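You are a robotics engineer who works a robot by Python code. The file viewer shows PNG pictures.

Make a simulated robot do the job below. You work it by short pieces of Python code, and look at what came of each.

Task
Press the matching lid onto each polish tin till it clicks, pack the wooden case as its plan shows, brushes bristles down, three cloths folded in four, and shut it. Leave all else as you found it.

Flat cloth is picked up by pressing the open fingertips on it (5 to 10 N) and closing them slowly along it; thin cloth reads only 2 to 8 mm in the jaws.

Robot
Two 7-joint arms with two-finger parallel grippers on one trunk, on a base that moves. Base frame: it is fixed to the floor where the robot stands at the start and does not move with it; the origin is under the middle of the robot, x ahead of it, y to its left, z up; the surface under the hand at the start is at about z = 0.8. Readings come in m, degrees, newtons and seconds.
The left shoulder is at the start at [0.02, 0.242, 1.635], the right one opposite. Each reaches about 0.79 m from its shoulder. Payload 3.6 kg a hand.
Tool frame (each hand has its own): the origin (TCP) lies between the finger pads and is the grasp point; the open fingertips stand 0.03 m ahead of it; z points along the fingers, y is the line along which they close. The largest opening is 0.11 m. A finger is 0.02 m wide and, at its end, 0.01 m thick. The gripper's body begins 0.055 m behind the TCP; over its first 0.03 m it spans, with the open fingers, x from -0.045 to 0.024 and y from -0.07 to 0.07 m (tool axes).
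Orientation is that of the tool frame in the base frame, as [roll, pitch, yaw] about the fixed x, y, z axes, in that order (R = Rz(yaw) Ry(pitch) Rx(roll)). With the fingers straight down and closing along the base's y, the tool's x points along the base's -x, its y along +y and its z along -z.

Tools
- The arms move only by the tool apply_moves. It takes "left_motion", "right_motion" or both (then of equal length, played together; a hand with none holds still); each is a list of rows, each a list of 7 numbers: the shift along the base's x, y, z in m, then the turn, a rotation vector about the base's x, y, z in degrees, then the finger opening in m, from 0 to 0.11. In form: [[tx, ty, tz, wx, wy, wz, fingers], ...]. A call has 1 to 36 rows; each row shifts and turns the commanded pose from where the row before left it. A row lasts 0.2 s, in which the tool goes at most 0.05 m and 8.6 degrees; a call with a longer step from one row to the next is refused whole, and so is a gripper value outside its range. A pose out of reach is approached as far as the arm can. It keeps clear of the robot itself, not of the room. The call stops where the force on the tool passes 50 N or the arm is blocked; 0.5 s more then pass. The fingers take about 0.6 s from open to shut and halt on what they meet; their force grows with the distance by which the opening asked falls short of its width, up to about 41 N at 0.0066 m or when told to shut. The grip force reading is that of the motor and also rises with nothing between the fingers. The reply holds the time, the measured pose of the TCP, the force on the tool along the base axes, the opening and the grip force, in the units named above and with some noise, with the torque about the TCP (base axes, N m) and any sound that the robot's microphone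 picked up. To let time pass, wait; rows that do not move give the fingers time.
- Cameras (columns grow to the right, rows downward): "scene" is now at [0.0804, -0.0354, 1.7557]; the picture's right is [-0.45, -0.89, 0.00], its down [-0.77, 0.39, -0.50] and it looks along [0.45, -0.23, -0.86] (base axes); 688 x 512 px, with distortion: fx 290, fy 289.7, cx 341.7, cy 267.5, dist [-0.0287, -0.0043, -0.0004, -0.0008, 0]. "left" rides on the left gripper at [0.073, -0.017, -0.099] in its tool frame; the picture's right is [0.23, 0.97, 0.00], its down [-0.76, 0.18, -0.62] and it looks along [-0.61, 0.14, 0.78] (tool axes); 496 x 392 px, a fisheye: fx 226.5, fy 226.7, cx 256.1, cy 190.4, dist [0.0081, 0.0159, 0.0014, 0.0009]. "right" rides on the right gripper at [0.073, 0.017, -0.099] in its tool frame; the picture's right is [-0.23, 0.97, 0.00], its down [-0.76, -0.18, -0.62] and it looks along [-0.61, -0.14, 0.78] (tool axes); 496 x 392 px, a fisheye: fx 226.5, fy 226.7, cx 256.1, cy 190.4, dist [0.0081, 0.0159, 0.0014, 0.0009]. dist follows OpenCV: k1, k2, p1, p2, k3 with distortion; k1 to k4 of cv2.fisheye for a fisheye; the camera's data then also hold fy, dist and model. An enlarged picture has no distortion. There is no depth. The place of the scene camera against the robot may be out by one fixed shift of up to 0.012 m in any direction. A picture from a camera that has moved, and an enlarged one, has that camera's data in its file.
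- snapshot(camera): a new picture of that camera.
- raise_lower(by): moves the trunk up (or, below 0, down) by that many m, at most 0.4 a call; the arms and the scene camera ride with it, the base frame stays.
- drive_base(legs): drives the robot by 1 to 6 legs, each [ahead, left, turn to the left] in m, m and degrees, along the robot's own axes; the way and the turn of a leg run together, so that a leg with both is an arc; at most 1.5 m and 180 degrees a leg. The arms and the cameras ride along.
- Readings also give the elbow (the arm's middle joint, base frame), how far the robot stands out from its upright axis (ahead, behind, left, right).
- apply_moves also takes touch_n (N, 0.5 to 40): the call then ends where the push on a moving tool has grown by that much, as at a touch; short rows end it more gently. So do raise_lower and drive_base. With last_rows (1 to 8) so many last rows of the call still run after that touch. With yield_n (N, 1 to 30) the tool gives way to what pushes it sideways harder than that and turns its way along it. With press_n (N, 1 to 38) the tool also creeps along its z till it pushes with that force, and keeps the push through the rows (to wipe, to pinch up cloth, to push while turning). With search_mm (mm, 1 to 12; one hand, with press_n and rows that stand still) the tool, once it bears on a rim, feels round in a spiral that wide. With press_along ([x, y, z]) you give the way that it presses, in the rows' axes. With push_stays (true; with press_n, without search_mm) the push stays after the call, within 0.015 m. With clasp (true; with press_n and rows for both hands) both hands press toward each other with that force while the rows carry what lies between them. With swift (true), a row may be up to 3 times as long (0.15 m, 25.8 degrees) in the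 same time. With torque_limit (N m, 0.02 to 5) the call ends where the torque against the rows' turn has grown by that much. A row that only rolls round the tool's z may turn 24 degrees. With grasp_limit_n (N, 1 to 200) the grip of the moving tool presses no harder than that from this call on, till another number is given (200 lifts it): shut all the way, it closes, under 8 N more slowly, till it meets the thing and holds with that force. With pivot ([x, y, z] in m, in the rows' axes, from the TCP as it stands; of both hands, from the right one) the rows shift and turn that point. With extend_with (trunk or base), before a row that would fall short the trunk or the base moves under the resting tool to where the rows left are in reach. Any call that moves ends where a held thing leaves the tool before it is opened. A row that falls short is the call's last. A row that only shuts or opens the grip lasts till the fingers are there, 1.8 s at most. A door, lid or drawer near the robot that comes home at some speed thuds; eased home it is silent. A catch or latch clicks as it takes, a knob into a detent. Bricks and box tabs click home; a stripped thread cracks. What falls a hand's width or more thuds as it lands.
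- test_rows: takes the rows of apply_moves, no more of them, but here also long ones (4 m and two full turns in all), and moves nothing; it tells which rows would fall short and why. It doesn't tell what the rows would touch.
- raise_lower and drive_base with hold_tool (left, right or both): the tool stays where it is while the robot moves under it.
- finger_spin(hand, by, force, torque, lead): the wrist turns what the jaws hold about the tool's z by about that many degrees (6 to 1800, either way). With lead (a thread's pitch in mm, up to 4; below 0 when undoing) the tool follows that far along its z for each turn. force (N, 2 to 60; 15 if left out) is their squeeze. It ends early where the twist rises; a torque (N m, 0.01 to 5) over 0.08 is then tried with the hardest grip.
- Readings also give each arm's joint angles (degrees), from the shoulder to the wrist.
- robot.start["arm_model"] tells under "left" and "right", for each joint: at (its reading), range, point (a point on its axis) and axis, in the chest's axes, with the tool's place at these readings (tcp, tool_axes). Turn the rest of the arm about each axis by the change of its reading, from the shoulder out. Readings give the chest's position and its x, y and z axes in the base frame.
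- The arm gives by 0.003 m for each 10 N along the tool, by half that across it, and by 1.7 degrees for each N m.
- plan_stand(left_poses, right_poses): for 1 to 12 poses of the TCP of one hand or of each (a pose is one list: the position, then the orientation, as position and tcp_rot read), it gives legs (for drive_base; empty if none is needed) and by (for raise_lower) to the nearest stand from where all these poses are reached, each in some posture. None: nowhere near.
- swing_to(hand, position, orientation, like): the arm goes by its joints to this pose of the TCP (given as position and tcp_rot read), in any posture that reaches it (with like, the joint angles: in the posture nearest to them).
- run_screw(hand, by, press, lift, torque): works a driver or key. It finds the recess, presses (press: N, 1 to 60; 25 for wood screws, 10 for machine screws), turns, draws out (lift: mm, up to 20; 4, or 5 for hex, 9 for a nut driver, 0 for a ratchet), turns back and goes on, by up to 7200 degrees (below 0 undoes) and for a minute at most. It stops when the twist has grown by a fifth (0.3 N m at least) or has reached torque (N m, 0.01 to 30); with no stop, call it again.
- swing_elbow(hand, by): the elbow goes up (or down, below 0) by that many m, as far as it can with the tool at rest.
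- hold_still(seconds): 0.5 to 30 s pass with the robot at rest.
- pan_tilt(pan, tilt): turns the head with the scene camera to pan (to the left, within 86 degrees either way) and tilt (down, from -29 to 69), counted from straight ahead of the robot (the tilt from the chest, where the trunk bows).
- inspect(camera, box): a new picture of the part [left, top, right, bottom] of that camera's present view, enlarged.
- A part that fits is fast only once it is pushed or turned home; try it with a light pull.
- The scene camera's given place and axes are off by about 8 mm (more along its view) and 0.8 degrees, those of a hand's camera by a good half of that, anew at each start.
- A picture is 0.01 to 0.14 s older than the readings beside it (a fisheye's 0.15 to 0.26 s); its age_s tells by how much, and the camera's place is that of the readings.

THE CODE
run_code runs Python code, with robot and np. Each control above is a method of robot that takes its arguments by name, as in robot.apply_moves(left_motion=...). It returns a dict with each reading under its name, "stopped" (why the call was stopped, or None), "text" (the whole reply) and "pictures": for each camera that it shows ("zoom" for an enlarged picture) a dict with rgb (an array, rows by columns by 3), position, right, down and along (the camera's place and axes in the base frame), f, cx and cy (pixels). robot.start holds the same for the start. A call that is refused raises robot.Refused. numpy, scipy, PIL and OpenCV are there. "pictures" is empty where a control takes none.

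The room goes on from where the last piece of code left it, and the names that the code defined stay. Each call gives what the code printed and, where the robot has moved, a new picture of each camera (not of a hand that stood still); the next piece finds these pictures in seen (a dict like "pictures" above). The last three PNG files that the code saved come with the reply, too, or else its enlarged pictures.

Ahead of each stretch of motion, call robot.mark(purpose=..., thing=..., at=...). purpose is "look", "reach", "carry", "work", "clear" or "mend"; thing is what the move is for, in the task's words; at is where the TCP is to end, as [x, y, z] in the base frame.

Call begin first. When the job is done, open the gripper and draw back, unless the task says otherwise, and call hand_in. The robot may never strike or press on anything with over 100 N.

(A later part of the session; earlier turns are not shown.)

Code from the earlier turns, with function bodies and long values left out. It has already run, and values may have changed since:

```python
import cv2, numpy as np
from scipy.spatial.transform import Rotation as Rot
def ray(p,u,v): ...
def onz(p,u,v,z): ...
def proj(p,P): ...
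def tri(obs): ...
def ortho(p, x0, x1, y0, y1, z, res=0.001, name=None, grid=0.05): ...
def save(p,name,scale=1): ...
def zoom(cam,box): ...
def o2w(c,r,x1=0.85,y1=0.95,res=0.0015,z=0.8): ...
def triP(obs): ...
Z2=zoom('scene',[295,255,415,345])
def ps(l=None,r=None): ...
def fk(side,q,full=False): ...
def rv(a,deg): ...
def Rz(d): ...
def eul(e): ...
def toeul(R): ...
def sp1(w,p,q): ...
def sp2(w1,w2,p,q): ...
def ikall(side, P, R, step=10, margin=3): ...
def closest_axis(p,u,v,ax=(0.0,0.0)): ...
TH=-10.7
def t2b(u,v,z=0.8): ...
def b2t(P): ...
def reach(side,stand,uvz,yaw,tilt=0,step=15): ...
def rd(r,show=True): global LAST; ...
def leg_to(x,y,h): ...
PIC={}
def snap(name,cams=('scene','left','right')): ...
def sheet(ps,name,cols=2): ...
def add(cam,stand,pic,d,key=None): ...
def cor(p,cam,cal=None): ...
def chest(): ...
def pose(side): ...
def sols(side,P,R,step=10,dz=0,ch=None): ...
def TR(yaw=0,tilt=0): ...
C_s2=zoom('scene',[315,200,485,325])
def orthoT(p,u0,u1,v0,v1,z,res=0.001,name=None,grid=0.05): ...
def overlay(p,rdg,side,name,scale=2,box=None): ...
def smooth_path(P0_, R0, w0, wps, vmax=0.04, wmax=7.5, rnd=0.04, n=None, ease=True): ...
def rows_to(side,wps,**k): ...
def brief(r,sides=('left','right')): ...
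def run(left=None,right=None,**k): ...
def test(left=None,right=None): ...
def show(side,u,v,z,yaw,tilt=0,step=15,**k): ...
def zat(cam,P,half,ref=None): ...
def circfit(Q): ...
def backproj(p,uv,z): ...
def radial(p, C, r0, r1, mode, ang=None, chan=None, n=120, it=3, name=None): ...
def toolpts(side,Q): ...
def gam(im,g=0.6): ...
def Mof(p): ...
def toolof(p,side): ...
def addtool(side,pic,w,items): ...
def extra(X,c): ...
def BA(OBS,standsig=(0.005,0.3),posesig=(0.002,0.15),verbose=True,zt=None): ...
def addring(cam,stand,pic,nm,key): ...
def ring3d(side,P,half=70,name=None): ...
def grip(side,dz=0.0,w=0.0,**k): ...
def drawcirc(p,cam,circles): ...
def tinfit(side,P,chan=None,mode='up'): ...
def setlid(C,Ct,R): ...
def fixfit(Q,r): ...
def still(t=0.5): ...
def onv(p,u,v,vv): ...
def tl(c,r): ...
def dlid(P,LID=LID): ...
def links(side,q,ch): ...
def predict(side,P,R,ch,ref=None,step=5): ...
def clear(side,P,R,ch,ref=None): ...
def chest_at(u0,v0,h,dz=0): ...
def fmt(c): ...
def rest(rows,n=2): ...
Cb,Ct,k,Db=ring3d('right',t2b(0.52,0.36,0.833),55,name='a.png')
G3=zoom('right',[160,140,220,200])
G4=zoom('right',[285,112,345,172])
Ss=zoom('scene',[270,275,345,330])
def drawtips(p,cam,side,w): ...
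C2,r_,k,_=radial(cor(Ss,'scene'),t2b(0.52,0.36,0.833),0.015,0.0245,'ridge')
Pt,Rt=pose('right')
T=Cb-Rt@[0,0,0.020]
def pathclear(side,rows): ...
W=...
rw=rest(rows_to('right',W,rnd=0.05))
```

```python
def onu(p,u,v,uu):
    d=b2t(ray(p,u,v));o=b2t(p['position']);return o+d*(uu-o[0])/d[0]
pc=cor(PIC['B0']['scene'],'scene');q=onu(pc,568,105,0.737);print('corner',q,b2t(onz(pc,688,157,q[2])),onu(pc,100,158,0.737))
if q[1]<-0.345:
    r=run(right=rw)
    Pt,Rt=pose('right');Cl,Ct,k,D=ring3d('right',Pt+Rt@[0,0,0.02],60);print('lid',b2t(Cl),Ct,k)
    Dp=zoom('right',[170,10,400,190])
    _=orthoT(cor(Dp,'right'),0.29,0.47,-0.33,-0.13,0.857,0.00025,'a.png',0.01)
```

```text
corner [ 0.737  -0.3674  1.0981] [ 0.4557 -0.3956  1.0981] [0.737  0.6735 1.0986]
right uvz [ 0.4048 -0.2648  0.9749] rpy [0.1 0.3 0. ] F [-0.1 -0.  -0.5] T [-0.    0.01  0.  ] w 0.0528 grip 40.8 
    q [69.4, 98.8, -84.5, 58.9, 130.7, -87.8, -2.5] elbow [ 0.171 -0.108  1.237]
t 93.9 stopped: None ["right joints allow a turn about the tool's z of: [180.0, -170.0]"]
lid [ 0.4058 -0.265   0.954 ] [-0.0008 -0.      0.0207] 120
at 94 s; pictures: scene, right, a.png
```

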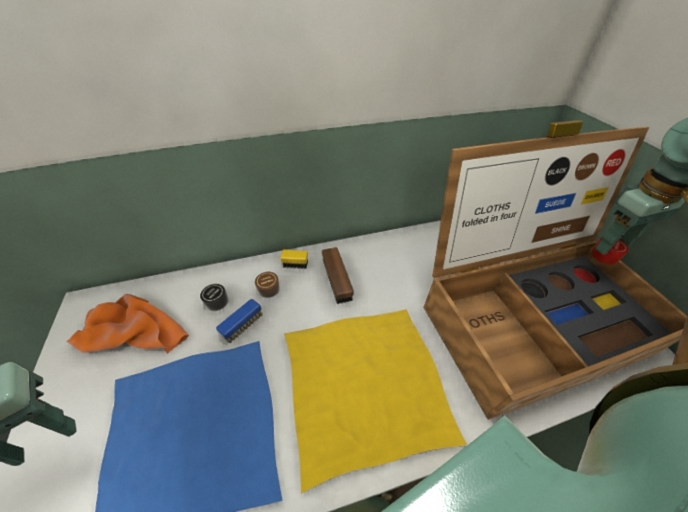

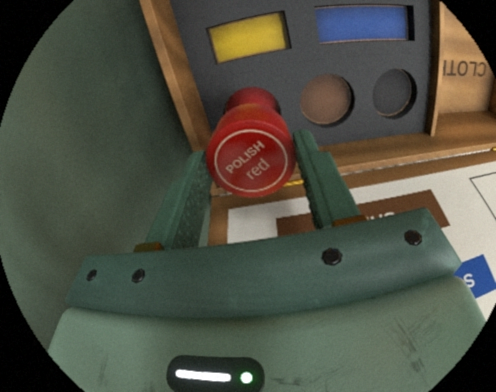

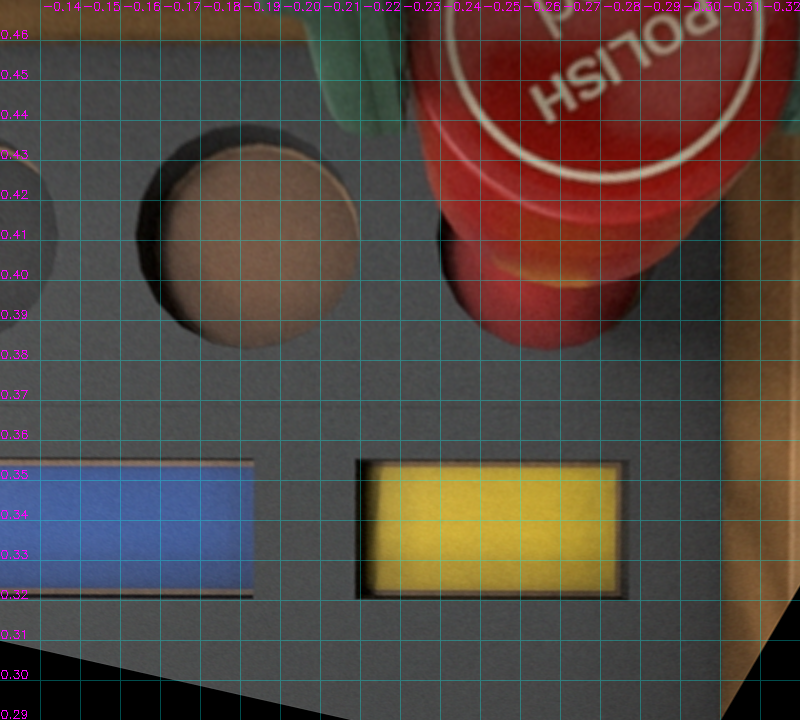

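```python
Dp0=Dp
r=run(right=rest(rows_to('right',[(t2b(0.4088,-0.2667,0.95),TR(0),None),(t2b(0.4088,-0.2667,0.922),None,None)],vmax=0.02)))
Pt,Rt=pose('right');Cl,Ct,k,D=ring3d('right',Pt+Rt@[0,0,0.02],60);print('lid',b2t(Cl),Ct,k)
Dp=zoom('right',[170,0,420,200])
def lineedge(p,A,B,z,half=0.004,sign=None,n=40,chan=None):
    # strongest edge across the segment A-B (table uv) on plane z; returns points (table frame)
    A=np.array(A,float);B=np.array(B,float);d=(B-A)/np.linalg.norm(B-A);nr=np.array([-d[1],d[0]]);s=np.linspace(-half,half,81)
    Q=(A+np.linspace(0,1,n)[:,None]*(B-A))[:,None,:]+s[None,:,None]*nr
    Q3=np.concatenate([Q,np.full((n,81,1),z)],2).reshape(-1,3)@Rz(TH).T;uv=proj(p,Q3).astype(np.float32)
    img=p['rgb'].astype(np.float32);g=img.mean(2) if chan is None else chan(img)
    pr=cv2.remap(g,uv[:,0].reshape(n,-1),uv[:,1].reshape(n,-1),cv2.INTER_LINEAR);pr=cv2.GaussianBlur(pr,(7,5),1.5)
    gr=np.gradient(pr,axis=1);sc=np.abs(gr) if sign is None else sign*gr
    return Q[np.arange(n),sc.argmax(1)]
a=orthoT(cor(Dp,'right'),0.29,0.47,-0.33,-0.13,0.860,0.00025,None,0.01);b=orthoT(cor(Dp0,'right'),0.29,0.47,-0.33,-0.13,0.860,0.00025,None,0.01);sheet([gam(a,.8),gam(b,.8)],'a.png')
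```

```text
right uvz [ 0.4085 -0.2662  0.9215] rpy [ 0.  -0.2  0. ] F [ 0.2 -0.1 -0.6] T [-0.01  0.04  0.  ] w 0.0528 grip 41.0 
    q [65.0, 93.2, -90.9, 52.6, 134.3, -78.0, -9.6] elbow [ 0.195 -0.103  1.219]
t 95.2 stopped: None ["right joints allow a turn about the tool's z of: [180.0, -160.0]"]
lid [ 0.4097 -0.2664  0.9004] [-0.001  -0.0001  0.021 ] 120
at 95 s; pictures: scene, right, a.png
```

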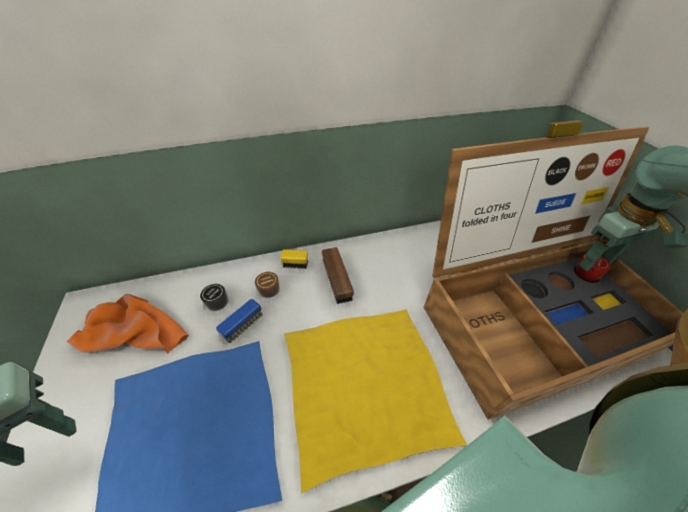

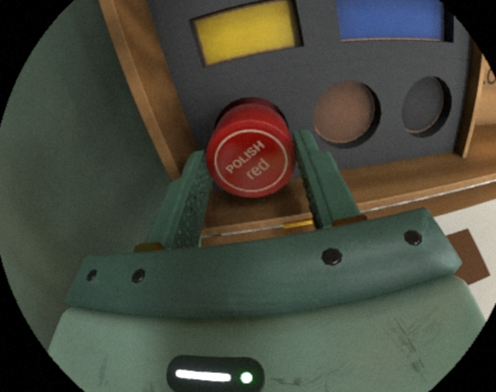

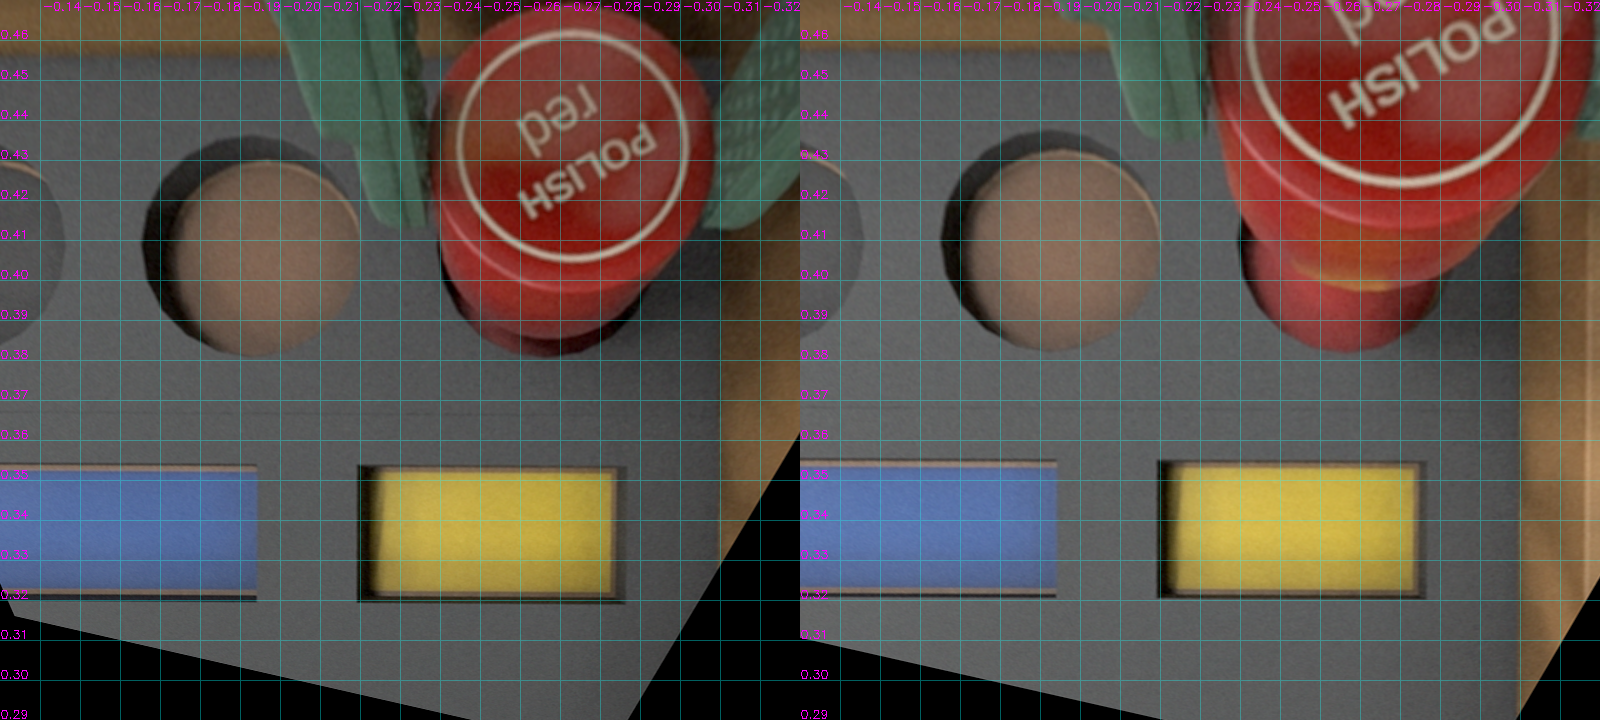

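```python
d=t2b(0.0,-0.0005,-0.004)
r=run(right=[[*d,0,0,0,0]]+[[0,0,-0.003,0,0,0,0]]*8,touch_n=3)
Ss=zoom('scene',[555,225,635,300])
```

```text
right uvz [ 0.4087 -0.2664  0.9054] rpy [ 0.  -0.2  0. ] F [ 0.2 -0.2 -0.5] T [0.02 0.05 0.  ] w 0.0528 grip 40.9 
    q [63.1, 91.4, -92.6, 50.7, 136.2, -75.0, -12.0] elbow [ 0.202 -0.1    1.213]
t 97.1 stopped: stopped in row 7 (right hand): the force on the tool changed by as much as was asked; the commanded pose now lies on the row's line, as far along as the tool got ["right joints allow a turn about the tool's z of: [180.0, -160.0]", "stopped in row 7 (right hand): the force on the tool changed by as much as was asked; the commanded pose now lies on the row's line, as far along as the tool got"]
at 97 s; pictures: scene, right, 253_zoom.png
```

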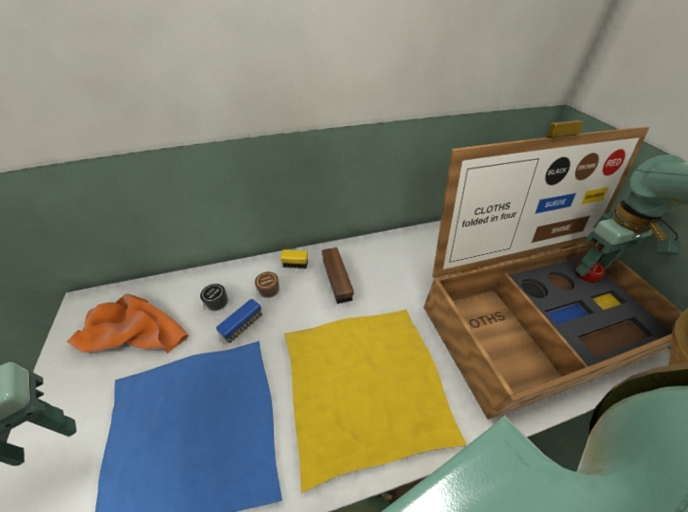

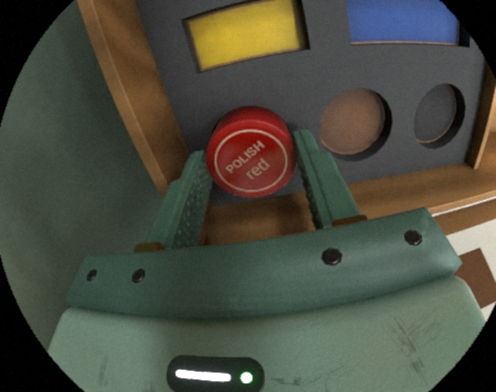

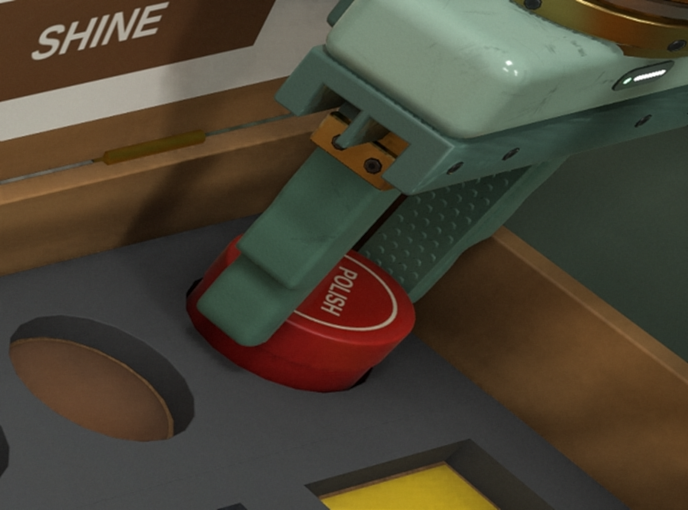

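```python
robot.mark(purpose='clear',thing='red polish tin',at=t2b(0.40,-0.262,0.96).tolist())
r=run(right=rest([[0,0,0,0,0,0,0.0575]],1))
Pt,Rt=pose('right');Cl,Ct,k,D=ring3d('right',Pt+Rt@[0,0,0.02],60);print('lid',b2t(Cl),Ct,k)
W=[(t2b(0.408,-0.266,0.955),None,0.0575),(t2b(0.37,-0.05,0.965),None,0.068),(t2b(0.40,0.25,0.965),None,None),(t2b(0.607,0.436,0.93),None,None),(t2b(0.607,0.436,0.885),None,None)]
rw=rest(rows_to('right',W,rnd=0.022));print(len(rw));o=pathclear('right',rw);test(right=rw)
```

```text
right uvz [ 0.4091 -0.2664  0.905 ] rpy [ 0.1 -0.2 -0.1] F [0.2 0.  0. ] T [-0.01  0.04  0.  ] w 0.0578 grip 0.0 
    q [63.0, 91.2, -92.6, 50.4, 136.2, -75.0, -12.1] elbow [ 0.203 -0.1    1.212]
t 97.9 stopped: None ["right joints allow a turn about the tool's z of: [180.0, -160.0]"]
lid [ 0.4089 -0.2662  0.8848] [-0.0001  0.0002  0.0201] 120
26
min clear lid/back/right [0.023 0.079 0.023] rows [ 0 22  0] unreach 0
TEST: every row is in reach
at 98 s; pictures: scene, right, 257_zoom.png
```

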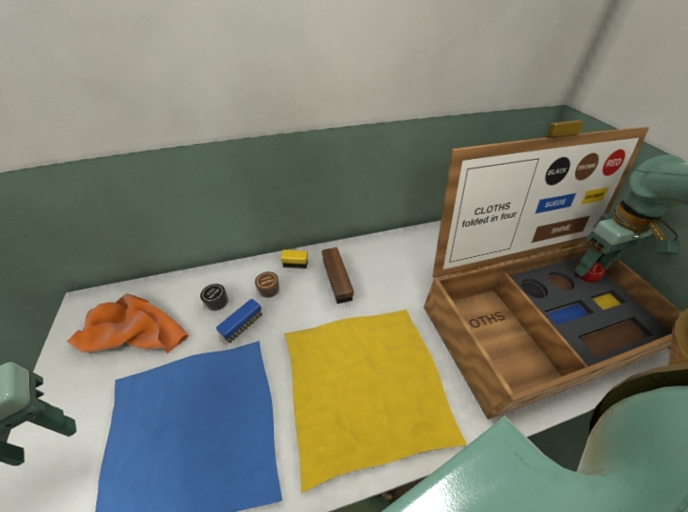

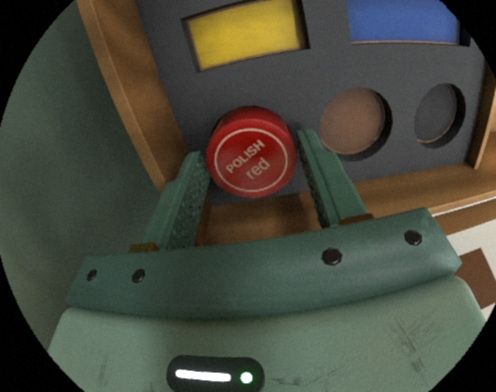

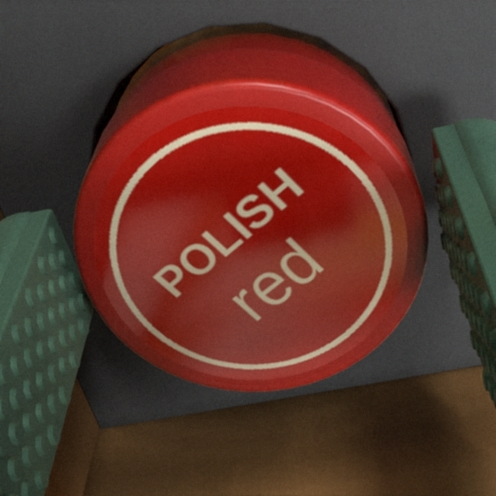

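```python
robot.mark(purpose='reach',thing='brown polish tin',at=t2b(0.607,0.436,0.857).tolist())
r=run(right=rw)
Cb,Ct,k,Db=ring3d('right',t2b(0.609,0.435,0.837),55);print('brown',b2t(Cb),Ct,k)
snap('B1');Rd=zoom('right',[110,110,220,220]);Rs=zoom('right',[295,10,470,140]);Ss=zoom('scene',[520,250,640,340])
```

```text
right uvz [0.6073 0.436  0.8849] rpy [ 0.1 -0.3  0. ] F [ 0.2 -0.2  0.2] T [0.02 0.04 0.  ] w 0.069 grip 0.0 
    q [72.9, 10.9, -70.2, 49.4, 95.6, -103.9, 81.8] elbow [0.401 0.237 1.11 ]
t 103.4 stopped: None ["right joints allow a turn about the tool's z of: [90.0, -250.0]"]
brown [0.6096 0.4346 0.8355] [-0.0023 -0.0014  0.0493] 120
at 103 s; pictures: scene, right, 266_zoom.png, 267_zoom.png, 268_zoom.png
```

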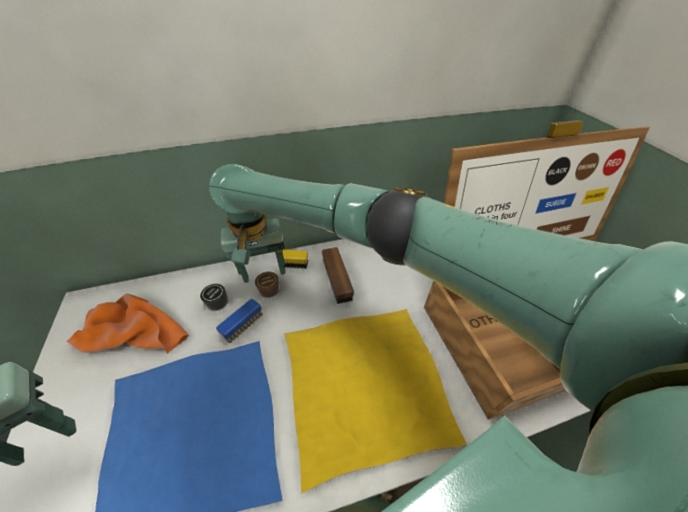

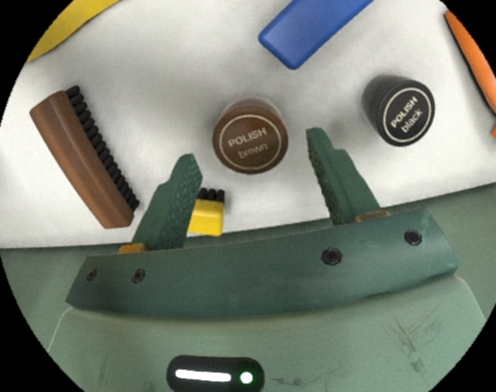

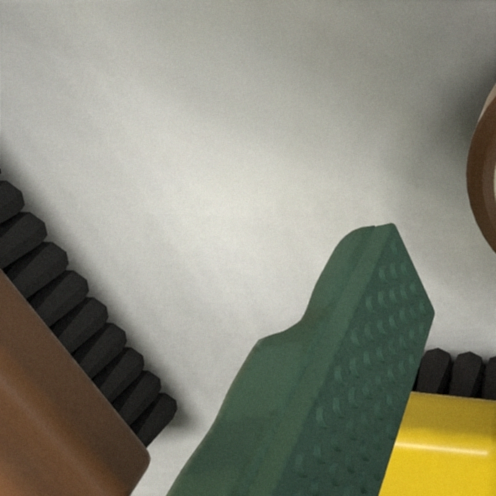

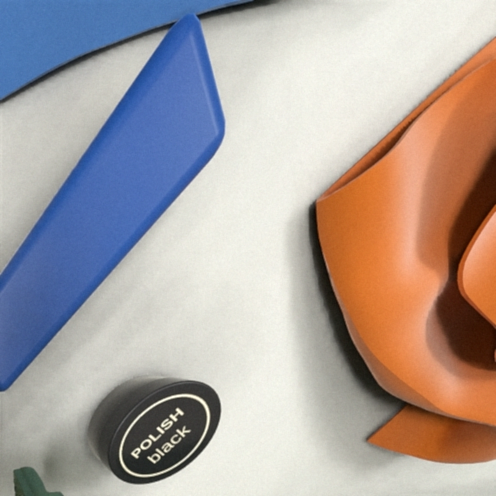

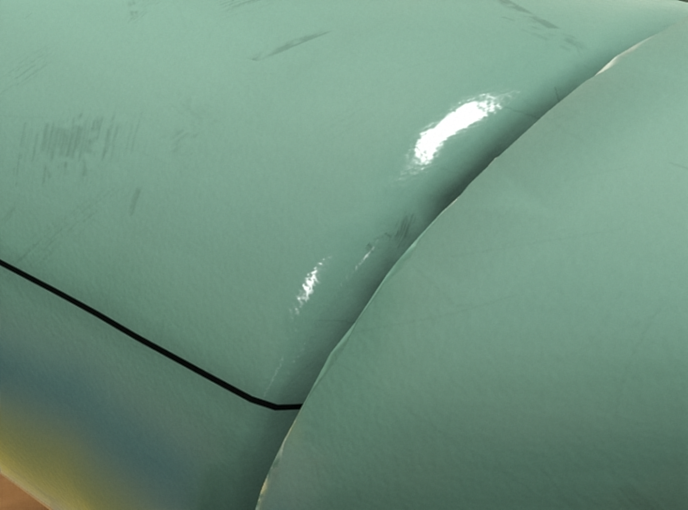

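```python
Pt,Rt=pose('right');T=Cb-Rt@[0,0,0.0185]
r=run(right=rows_to('right',[(T,TR(0),None)],vmax=0.014))
r=grip('right')
robot.mark(purpose='carry',thing='brown polish tin into its pocket',at=t2b(0.409,-0.1925,0.903).tolist())
W=[(t2b(0.609,0.435,0.92),None,None),(t2b(0.39,0.25,0.975),None,None),(t2b(0.38,-0.02,0.975),None,None),(t2b(0.4088,-0.1925,0.97),None,None),(t2b(0.4088,-0.1925,0.922),None,None)]
rw=rest(rows_to('right',W,rnd=0.035));pathclear('right',rw)
if test(right=rw): r=run(right=rw)
def pocketview(name='a.png',z=0.860,zl=0.0185):
    Pt,Rt=pose('right');Cl,Ct,k,D=ring3d('right',Pt+Rt@[0,0,zl],60);c=b2t(Cl);print('lid',c,Ct,k)
    Dp=zoom('right',[130,0,380,200]);res=0.0002;u1=0.46;v1=c[1]+0.11
    im=gam(orthoT(cor(Dp,'right'),0.30,u1,v1-0.22,v1,z,res,None,0.01),0.7).copy()
    for dv in(-0.0745,0,0.0745):
        for t in np.linspace(0,6.283,60): cv2.circle(im,(int(round((v1-c[1]-dv-0.0275*np.sin(t))/res)),int(round((u1-c[0]-0.0275*np.cos(t))/res))),1,(0,255,0),-1)
    save(im,name);return Cl,Ct
Cl,Ct=pocketview()
```

```text
right uvz [0.6091 0.4345 0.854 ] rpy [-0.2  0.2 -0.1] F [ 0.4 -0.   0.1] T [-0.    0.07  0.01] w 0.069 grip 0.1 
    q [70.7, 9.1, -70.4, 44.4, 91.5, -98.0, 76.6] elbow [0.394 0.246 1.098]
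t 104.8 stopped: None ["right joints allow a turn about the tool's z of: [90.0, -240.0]"]
right uvz [0.6093 0.4348 0.8545] rpy [-0.2  0.2  0. ] F [ 0.6 -0.3  1.5] T [-0.02  0.04  0.  ] w 0.0525 grip 40.7 
    q [70.8, 9.0, -70.3, 44.2, 91.5, -98.1, 76.5] elbow [0.395 0.247 1.099]
t 105.5 stopped: None ["right joints allow a turn about the tool's z of: [90.0, -240.0]"]
min clear lid/back/right [0.023 0.078 0.096] rows [22  0 21] unreach 0
TEST: every row is in reach
right uvz [ 0.4094 -0.1933  0.9215] rpy [ 0.2 -0.1  0.2] F [ 0.3  0.1 -0.5] T [0.   0.04 0.  ] w 0.0525 grip 41.1 
    q [59.2, 100.4, -84.6, 77.4, 124.3, -72.0, 7.1] elbow [ 0.166 -0.109  1.245]
t 110.7 stopped: None ["right joints allow a turn about the tool's z of: [170.0, -180.0]"]
lid [ 0.4094 -0.1934  0.9032] [ 0.     -0.0001  0.0183] 120
at 111 s; pictures: scene, right, a.png
```

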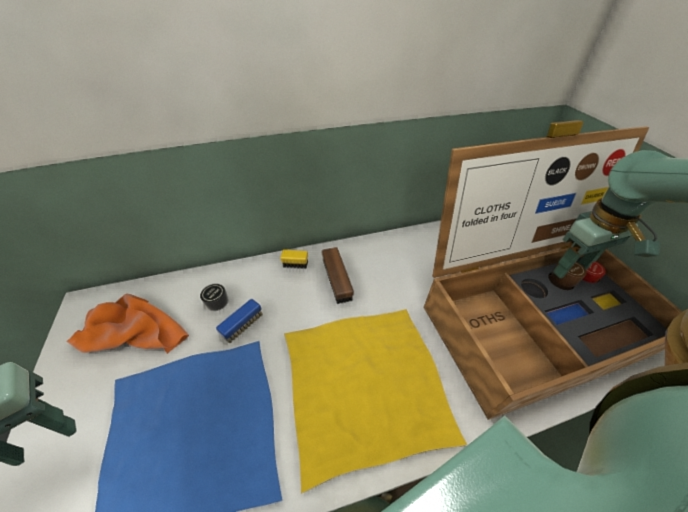

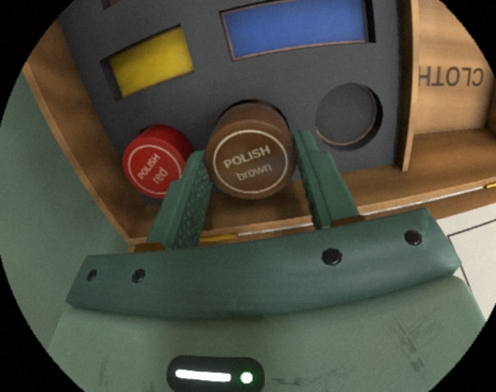

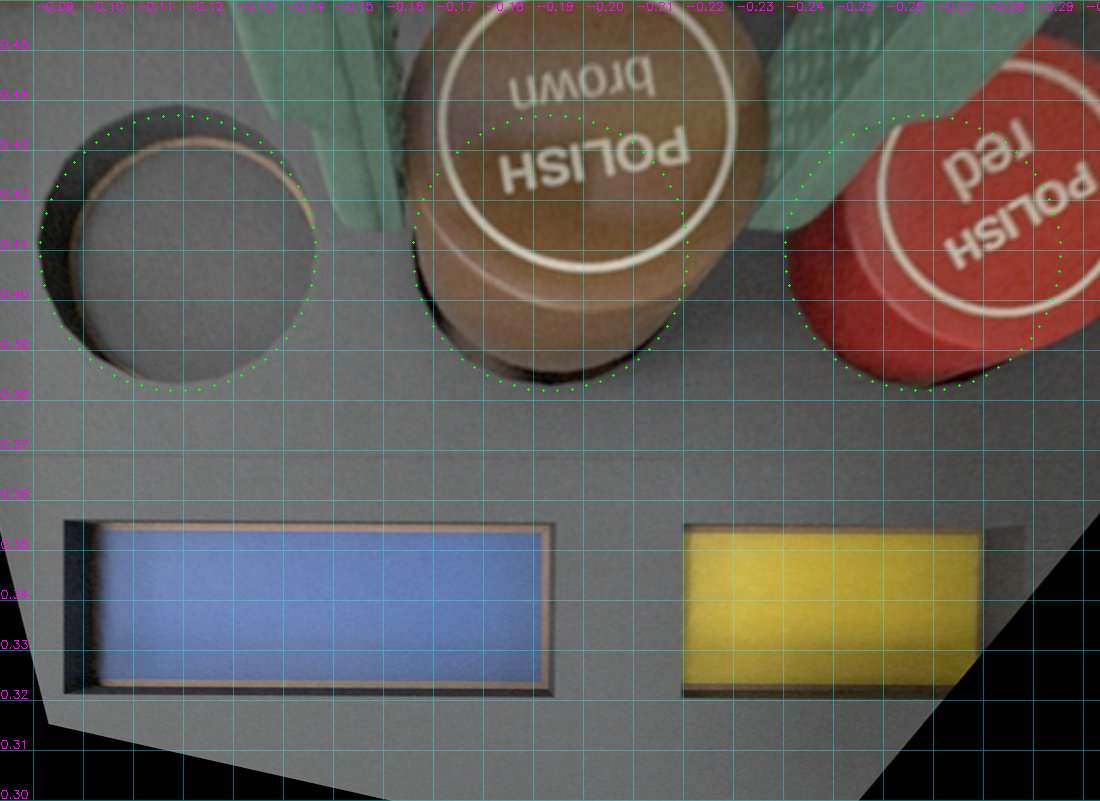

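```python
def seat(du,dv,zexp,wopen,tol=0.004,n=10):
    d=t2b(du,dv,-0.004)
    r=run(right=[[*d,0,0,0,0]]+[[0,0,-0.003,0,0,0,0]]*n,touch_n=3)
    z=pose('right')[0][2];print('z',z,'expected',zexp)
    if r['stopped'] and abs(z-zexp)<tol:
        P=pose('right')[0];robot.mark(purpose='clear',thing='packed item',at=(P+[0,0,0.05]).tolist())
        run(right=rest([[0,0,0,0,0,0,wopen]],1));return True
    return False
ok=seat(0.001,0.0002,0.9025,0.058)
if ok:
    robot.mark(purpose='reach',thing='black polish tin',at=t2b(0.598,0.552,0.853).tolist())
    Rt=TR(30,18);T=t2b(0.604,0.554,0.836)-Rt@[-0.002,0,0.0165]
    W=[(t2b(0.409,-0.193,0.955),None,0.058),(t2b(0.37,-0.02,0.965),None,0.068),(t2b(0.40,0.25,0.965),TR(10,5),None),(T+t2b(-0.02,-0.012,0.07),Rt,None),(T+[0,0,0.034],None,None)]
    rw=rest(rows_to('right',W,rnd=0.022));print(len(rw));o=pathclear('right',rw)
    if test(right=rw):
        r=run(right=rw)
        Cb,Ct,k,Db=ring3d('right',t2b(0.604,0.554,0.837),55);print('black',b2t(Cb),Ct,k)
```

```text
right uvz [ 0.4107 -0.1929  0.9025] rpy [-0.3  0.1  0.2] F [ 0.1 -0.1 -0.5] T [0.   0.04 0.  ] w 0.0525 grip 40.9 
    q [58.1, 98.4, -86.5, 75.3, 124.9, -68.5, 4.7] elbow [ 0.174 -0.108  1.237]
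t 112.8 stopped: stopped in row 8 (right hand): the force on the tool changed by as much as was asked; the commanded pose now lies on the row's line, as far along as the tool got ["right joints allow a turn about the tool's z of: [170.0, -180.0]", "stopped in row 8 (right hand): the force on the tool changed by as much as was asked; the commanded pose now lies on the row's line, as far along as the tool got"]
z 0.9025 expected 0.9025
right uvz [ 0.4101 -0.1927  0.902 ] rpy [-0.3  0.   0.2] F [0.4 0.1 0.2] T [-0.    0.07  0.  ] w 0.0584 grip 0.1 
    q [58.0, 98.4, -86.6, 75.4, 124.9, -68.4, 4.7] elbow [ 0.174 -0.108  1.238]
t 113.5 stopped: None ["right joints allow a turn about the tool's z of: [170.0, -180.0]"]
26
min clear lid/back/right [0.022 0.083 0.096] rows [ 0 23  0] unreach 0
TEST: every row is in reach
right uvz [0.5979 0.5507 0.8857] rpy [ 0.1 18.1 30. ] F [-0.3 -0.3 -0.5] T [ 0.02 -0.03  0.  ] w 0.0683 grip 0.1 
    q [68.8, 1.6, -67.9, 53.0, 71.5, -86.9, 56.9] elbow [0.382 0.284 1.09 ]
t 119.1 stopped: None ["right joints allow a turn about the tool's z of: [120.0, -230.0]"]
black [0.6058 0.5532 0.8351] [ 0.0081 -0.0017  0.0505] 120
at 119 s; pictures: scene, right, 283_zoom.png
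```

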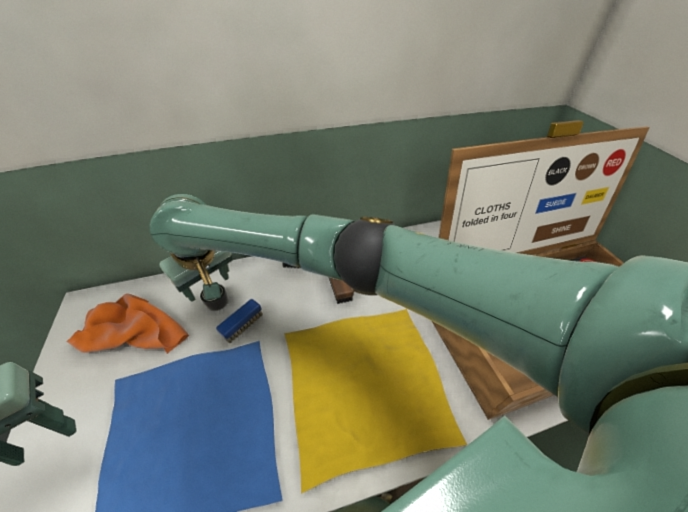

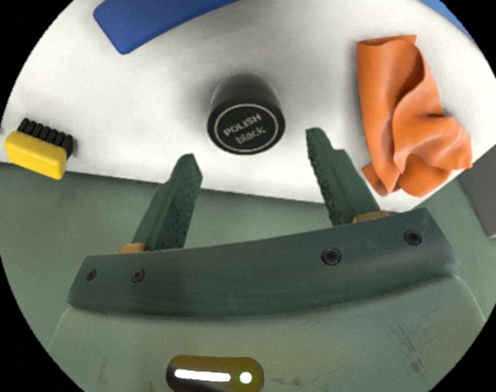

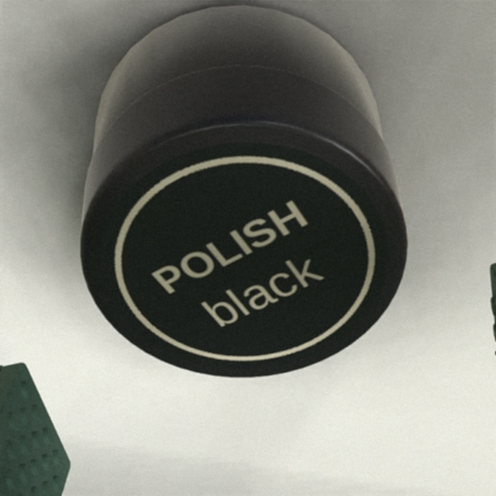

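```python
Rd=zoom('right',[0,105,95,195]);O3=zoom('right',[340,20,490,210])
Rt=TR(30,18);T=Cb-Rt@[-0.002,0,0.0165]
r=run(right=rows_to('right',[(T,Rt,None)],vmax=0.014))
r=grip('right')
robot.mark(purpose='carry',thing='black polish tin into its pocket',at=t2b(0.405,-0.119,0.90).tolist())
R2=TR(0,18);T2=t2b(0.4108,-0.1187,0.903)-R2@[-0.002,0,0.0165]
W=[(T+[0,0,0.07],None,None),(t2b(0.42,0.27,0.975),TR(12,18),None),(t2b(0.41,0.02,0.975),R2,None),(T2+[0,0,0.05],None,None),(T2,None,None)]
rw=rest(rows_to('right',W,rnd=0.035));pathclear('right',rw)
if test(right=rw):
    r=run(right=rw);Cl,Ct=pocketview(zl=0.0165)
```

```text
right uvz [0.6    0.5494 0.8494] rpy [ 0.1 18.1 29.9] F [-0.  -0.3 -0.6] T [ 0.03 -0.01  0.01] w 0.0683 grip 0.0 
    q [66.8, -0.8, -68.7, 45.8, 68.0, -79.7, 51.7] elbow [0.373 0.295 1.08 ]
t 120.4 stopped: None ["right joints allow a turn about the tool's z of: [140.0, -220.0]"]
right uvz [0.5998 0.5498 0.8499] rpy [ 0.1 18.  29.9] F [ 0.1 -0.3 -0.5] T [0.03 0.02 0.02] w 0.0525 grip 41.3 
    q [66.8, -0.9, -68.6, 45.7, 68.1, -79.9, 51.8] elbow [0.373 0.296 1.081]
t 121.5 stopped: None ["right joints allow a turn about the tool's z of: [140.0, -220.0]"]
min clear lid/back/right [0.042 0.081 0.171] rows [13  0 21] unreach 0
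TEST: every row is in reach
right uvz [ 0.4037 -0.1189  0.9181] rpy [ 0.  17.8 -0.2] F [ 0.2 -0.3 -0.9] T [0.01 0.03 0.01] w 0.0525 grip 40.9 
    q [51.5, 111.2, -86.8, 104.4, 103.5, -35.7, 16.1] elbow [ 0.125 -0.108  1.287]
t 126.6 stopped: None ["right joints allow a turn about the tool's z of: [210.0, -190.0]"]
lid [ 0.4109 -0.119   0.9038] [-0.0026  0.      0.0158] 120
at 127 s; pictures: scene, right, a.png
```

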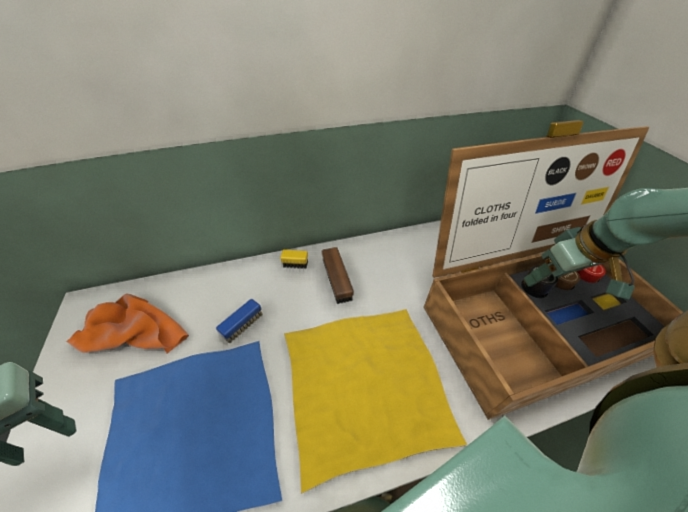

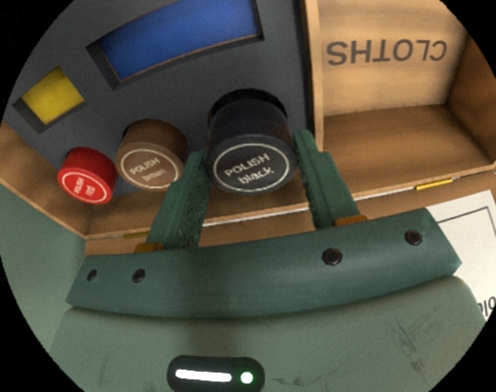

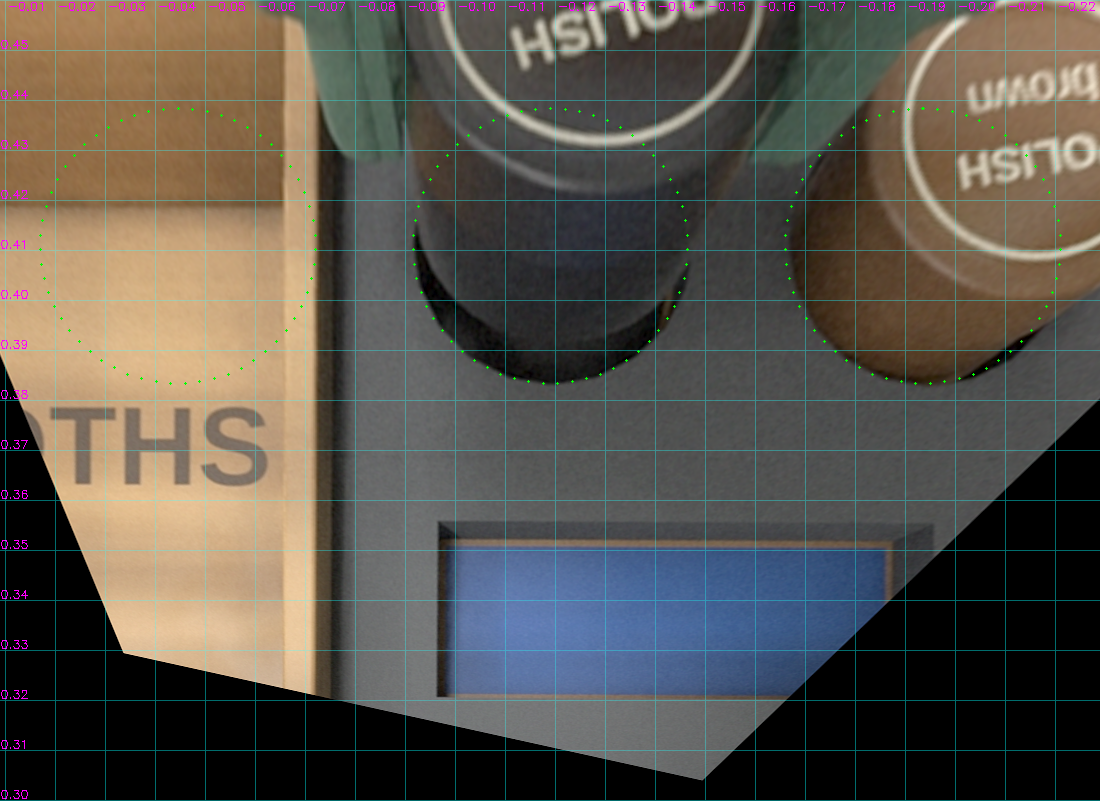

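```python
ok=seat(0.0,0.0,0.8986,0.058)
Sb=zoom('scene',[205,235,365,350])
ims=[orthoT(cor(p,c),0.47,0.72,0.22,0.60,0.836,0.00055,None,0.02) for p,c in((Sb,'scene'),(C_s2,'scene'),(PIC['B1']['right'],'right'),(PIC['A4']['left'],'left'),(Z2,'scene'),(PIC['B0']['right'],'right'))]
sheet(ims,'a.png')
```

```text
right uvz [ 0.4046 -0.119   0.8992] rpy [ 0.  17.8 -0.2] F [-0.1 -0.2 -1. ] T [ 0.02 -0.01  0.01] w 0.0525 grip 40.9 
    q [50.6, 108.8, -88.5, 102.6, 101.4, -32.6, 16.3] elbow [ 0.136 -0.109  1.278]
t 128.7 stopped: stopped in row 8 (right hand): the force on the tool changed by as much as was asked; the commanded pose now lies on the row's line, as far along as the tool got ["right joints allow a turn about the tool's z of: [210.0, -190.0]", "stopped in row 8 (right hand): the force on the tool changed by as much as was asked; the commanded pose now lies on the row's line, as far along as the tool got"]
z 0.8992 expected 0.8986
right uvz [ 0.4041 -0.1188  0.8985] rpy [ 0.  17.8 -0.2] F [-0.  -0.3 -0.2] T [0.02 0.   0.02] w 0.0578 grip 0.1 
    q [50.5, 108.8, -88.6, 102.7, 101.3, -32.5, 16.4] elbow [ 0.136 -0.109  1.278]
t 129.5 stopped: None ["right joints allow a turn about the tool's z of: [210.0, -190.0]"]
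at 130 s; pictures: scene, right, a.png
```

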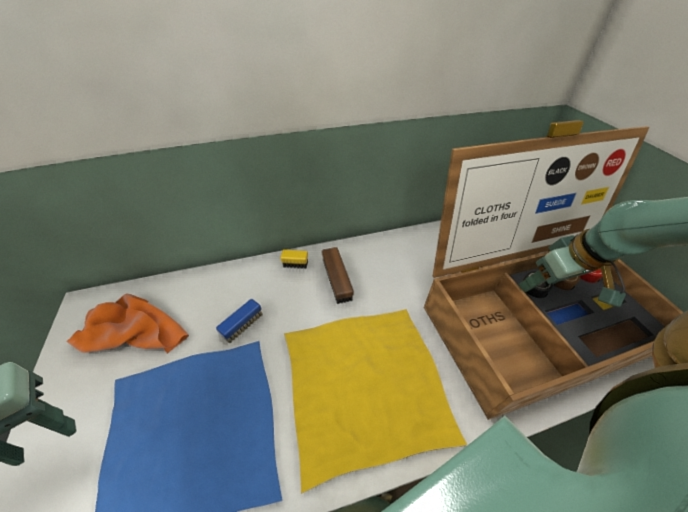

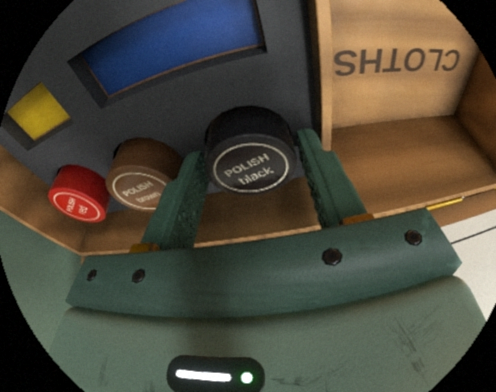

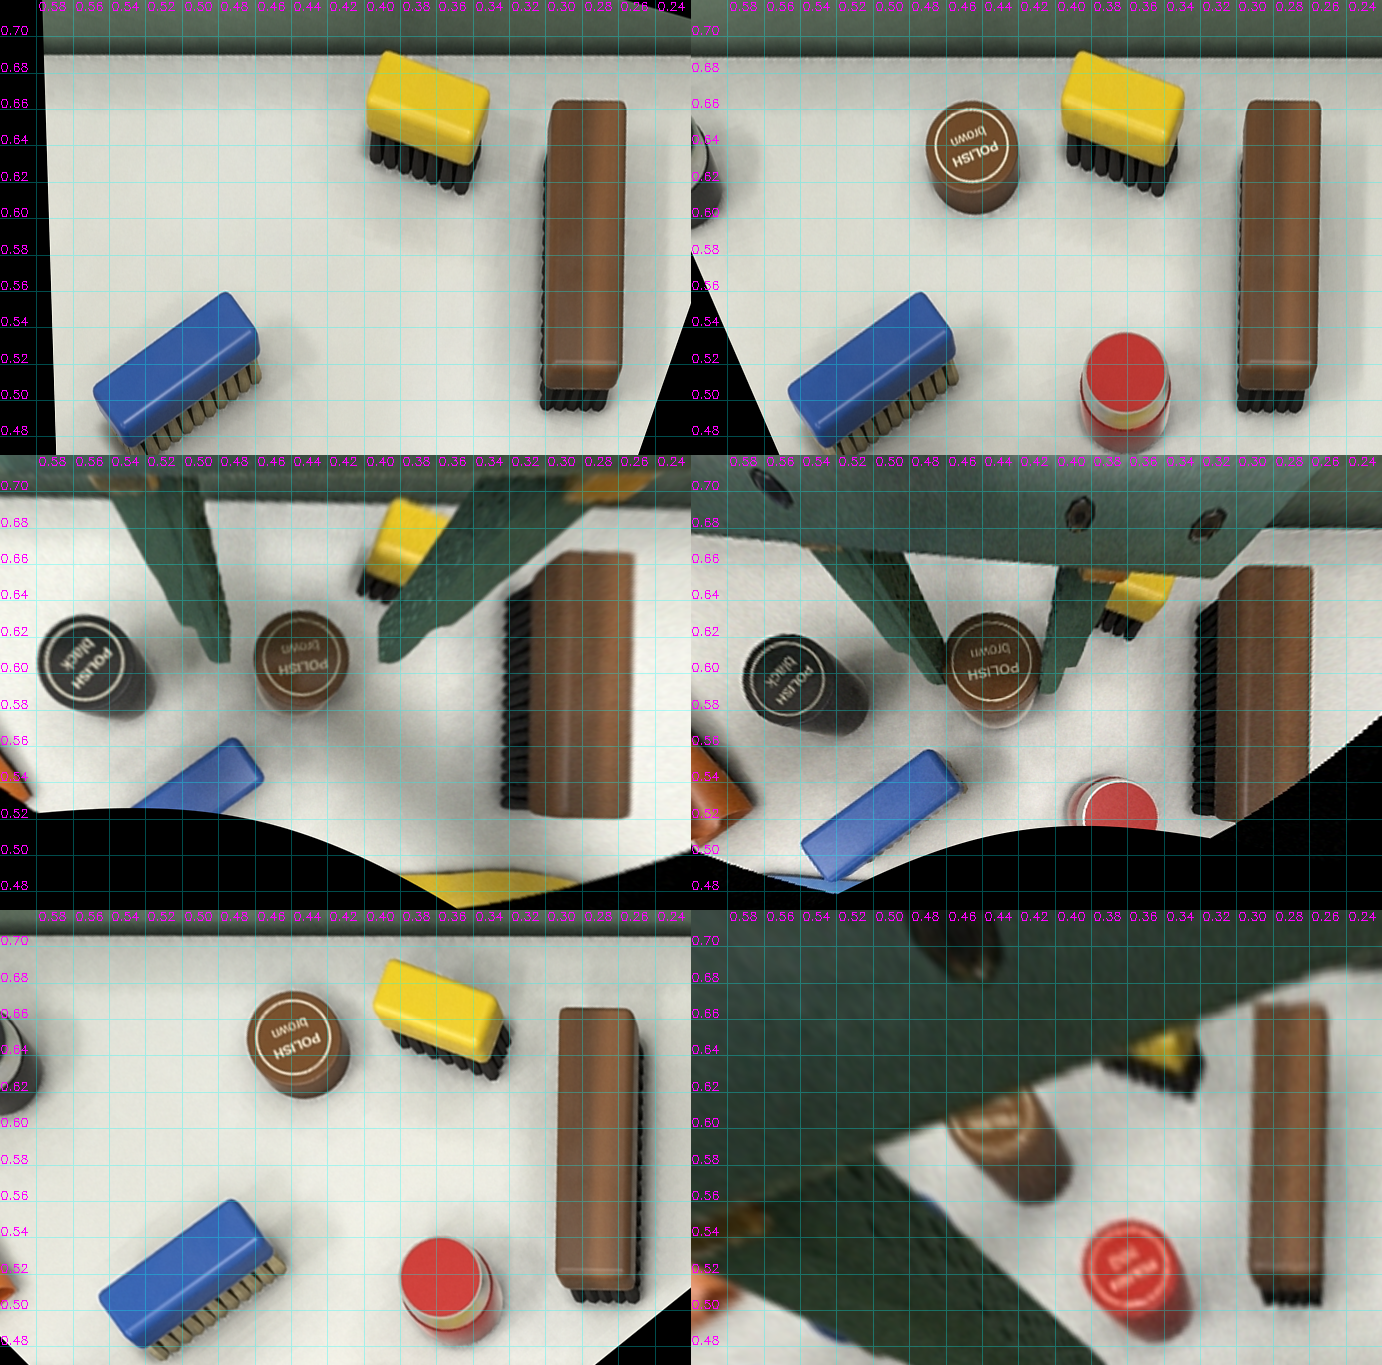

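```python
robot.mark(purpose='reach',thing='shine brush',at=t2b(0.59,0.276,0.858).tolist())
Rt=TR(-1,12);T=t2b(0.595,0.275,0.839)-Rt@[-0.001,0,0.019]
W=[(t2b(0.404,-0.119,0.955),None,0.058),(t2b(0.41,0.02,0.965),None,0.06),(t2b(0.43,0.26,0.965),Rt,None),(T+t2b(-0.01,0,0.07),Rt,None),(T+[0,0,0.035],None,None)]
rw=rest(rows_to('right',W,rnd=0.022));print(len(rw));o=pathclear('right',rw);print(fmt(clear('right',T,Rt,chest())))
if test(right=rw) and np.nanmin(o)>0.02:
    r=run(right=rw)
    D=zoom('right',[165,0,345,240])
    save(gam(orthoT(cor(D,'right'),0.50,0.69,0.22,0.33,0.839,0.0002,None,0.01),0.8),'a.png')
```

```text
19
min clear lid/back/right [0.022 0.111 0.17 ] rows [16 16  0] unreach 0
q [ 62.  43. -71.  85.  82. -90.  83.] el [0.36 0.06 1.09] lid 0.023 back 0.111 right 0.363
TEST: every row is in reach
right uvz [0.5897 0.2761 0.8924] rpy [-0.1 12.3 -0.8] F [-0.  -0.3 -0.1] T [0.02 0.   0.01] w 0.0607 grip 0.0 
    q [58.2, 42.4, -59.8, 89.6, 84.4, -101.7, 85.8] elbow [0.355 0.061 1.084]
t 133.4 stopped: None ["right joints allow a turn about the tool's z of: [90.0, -250.0]"]
at 133 s; pictures: scene, right, a.png
```

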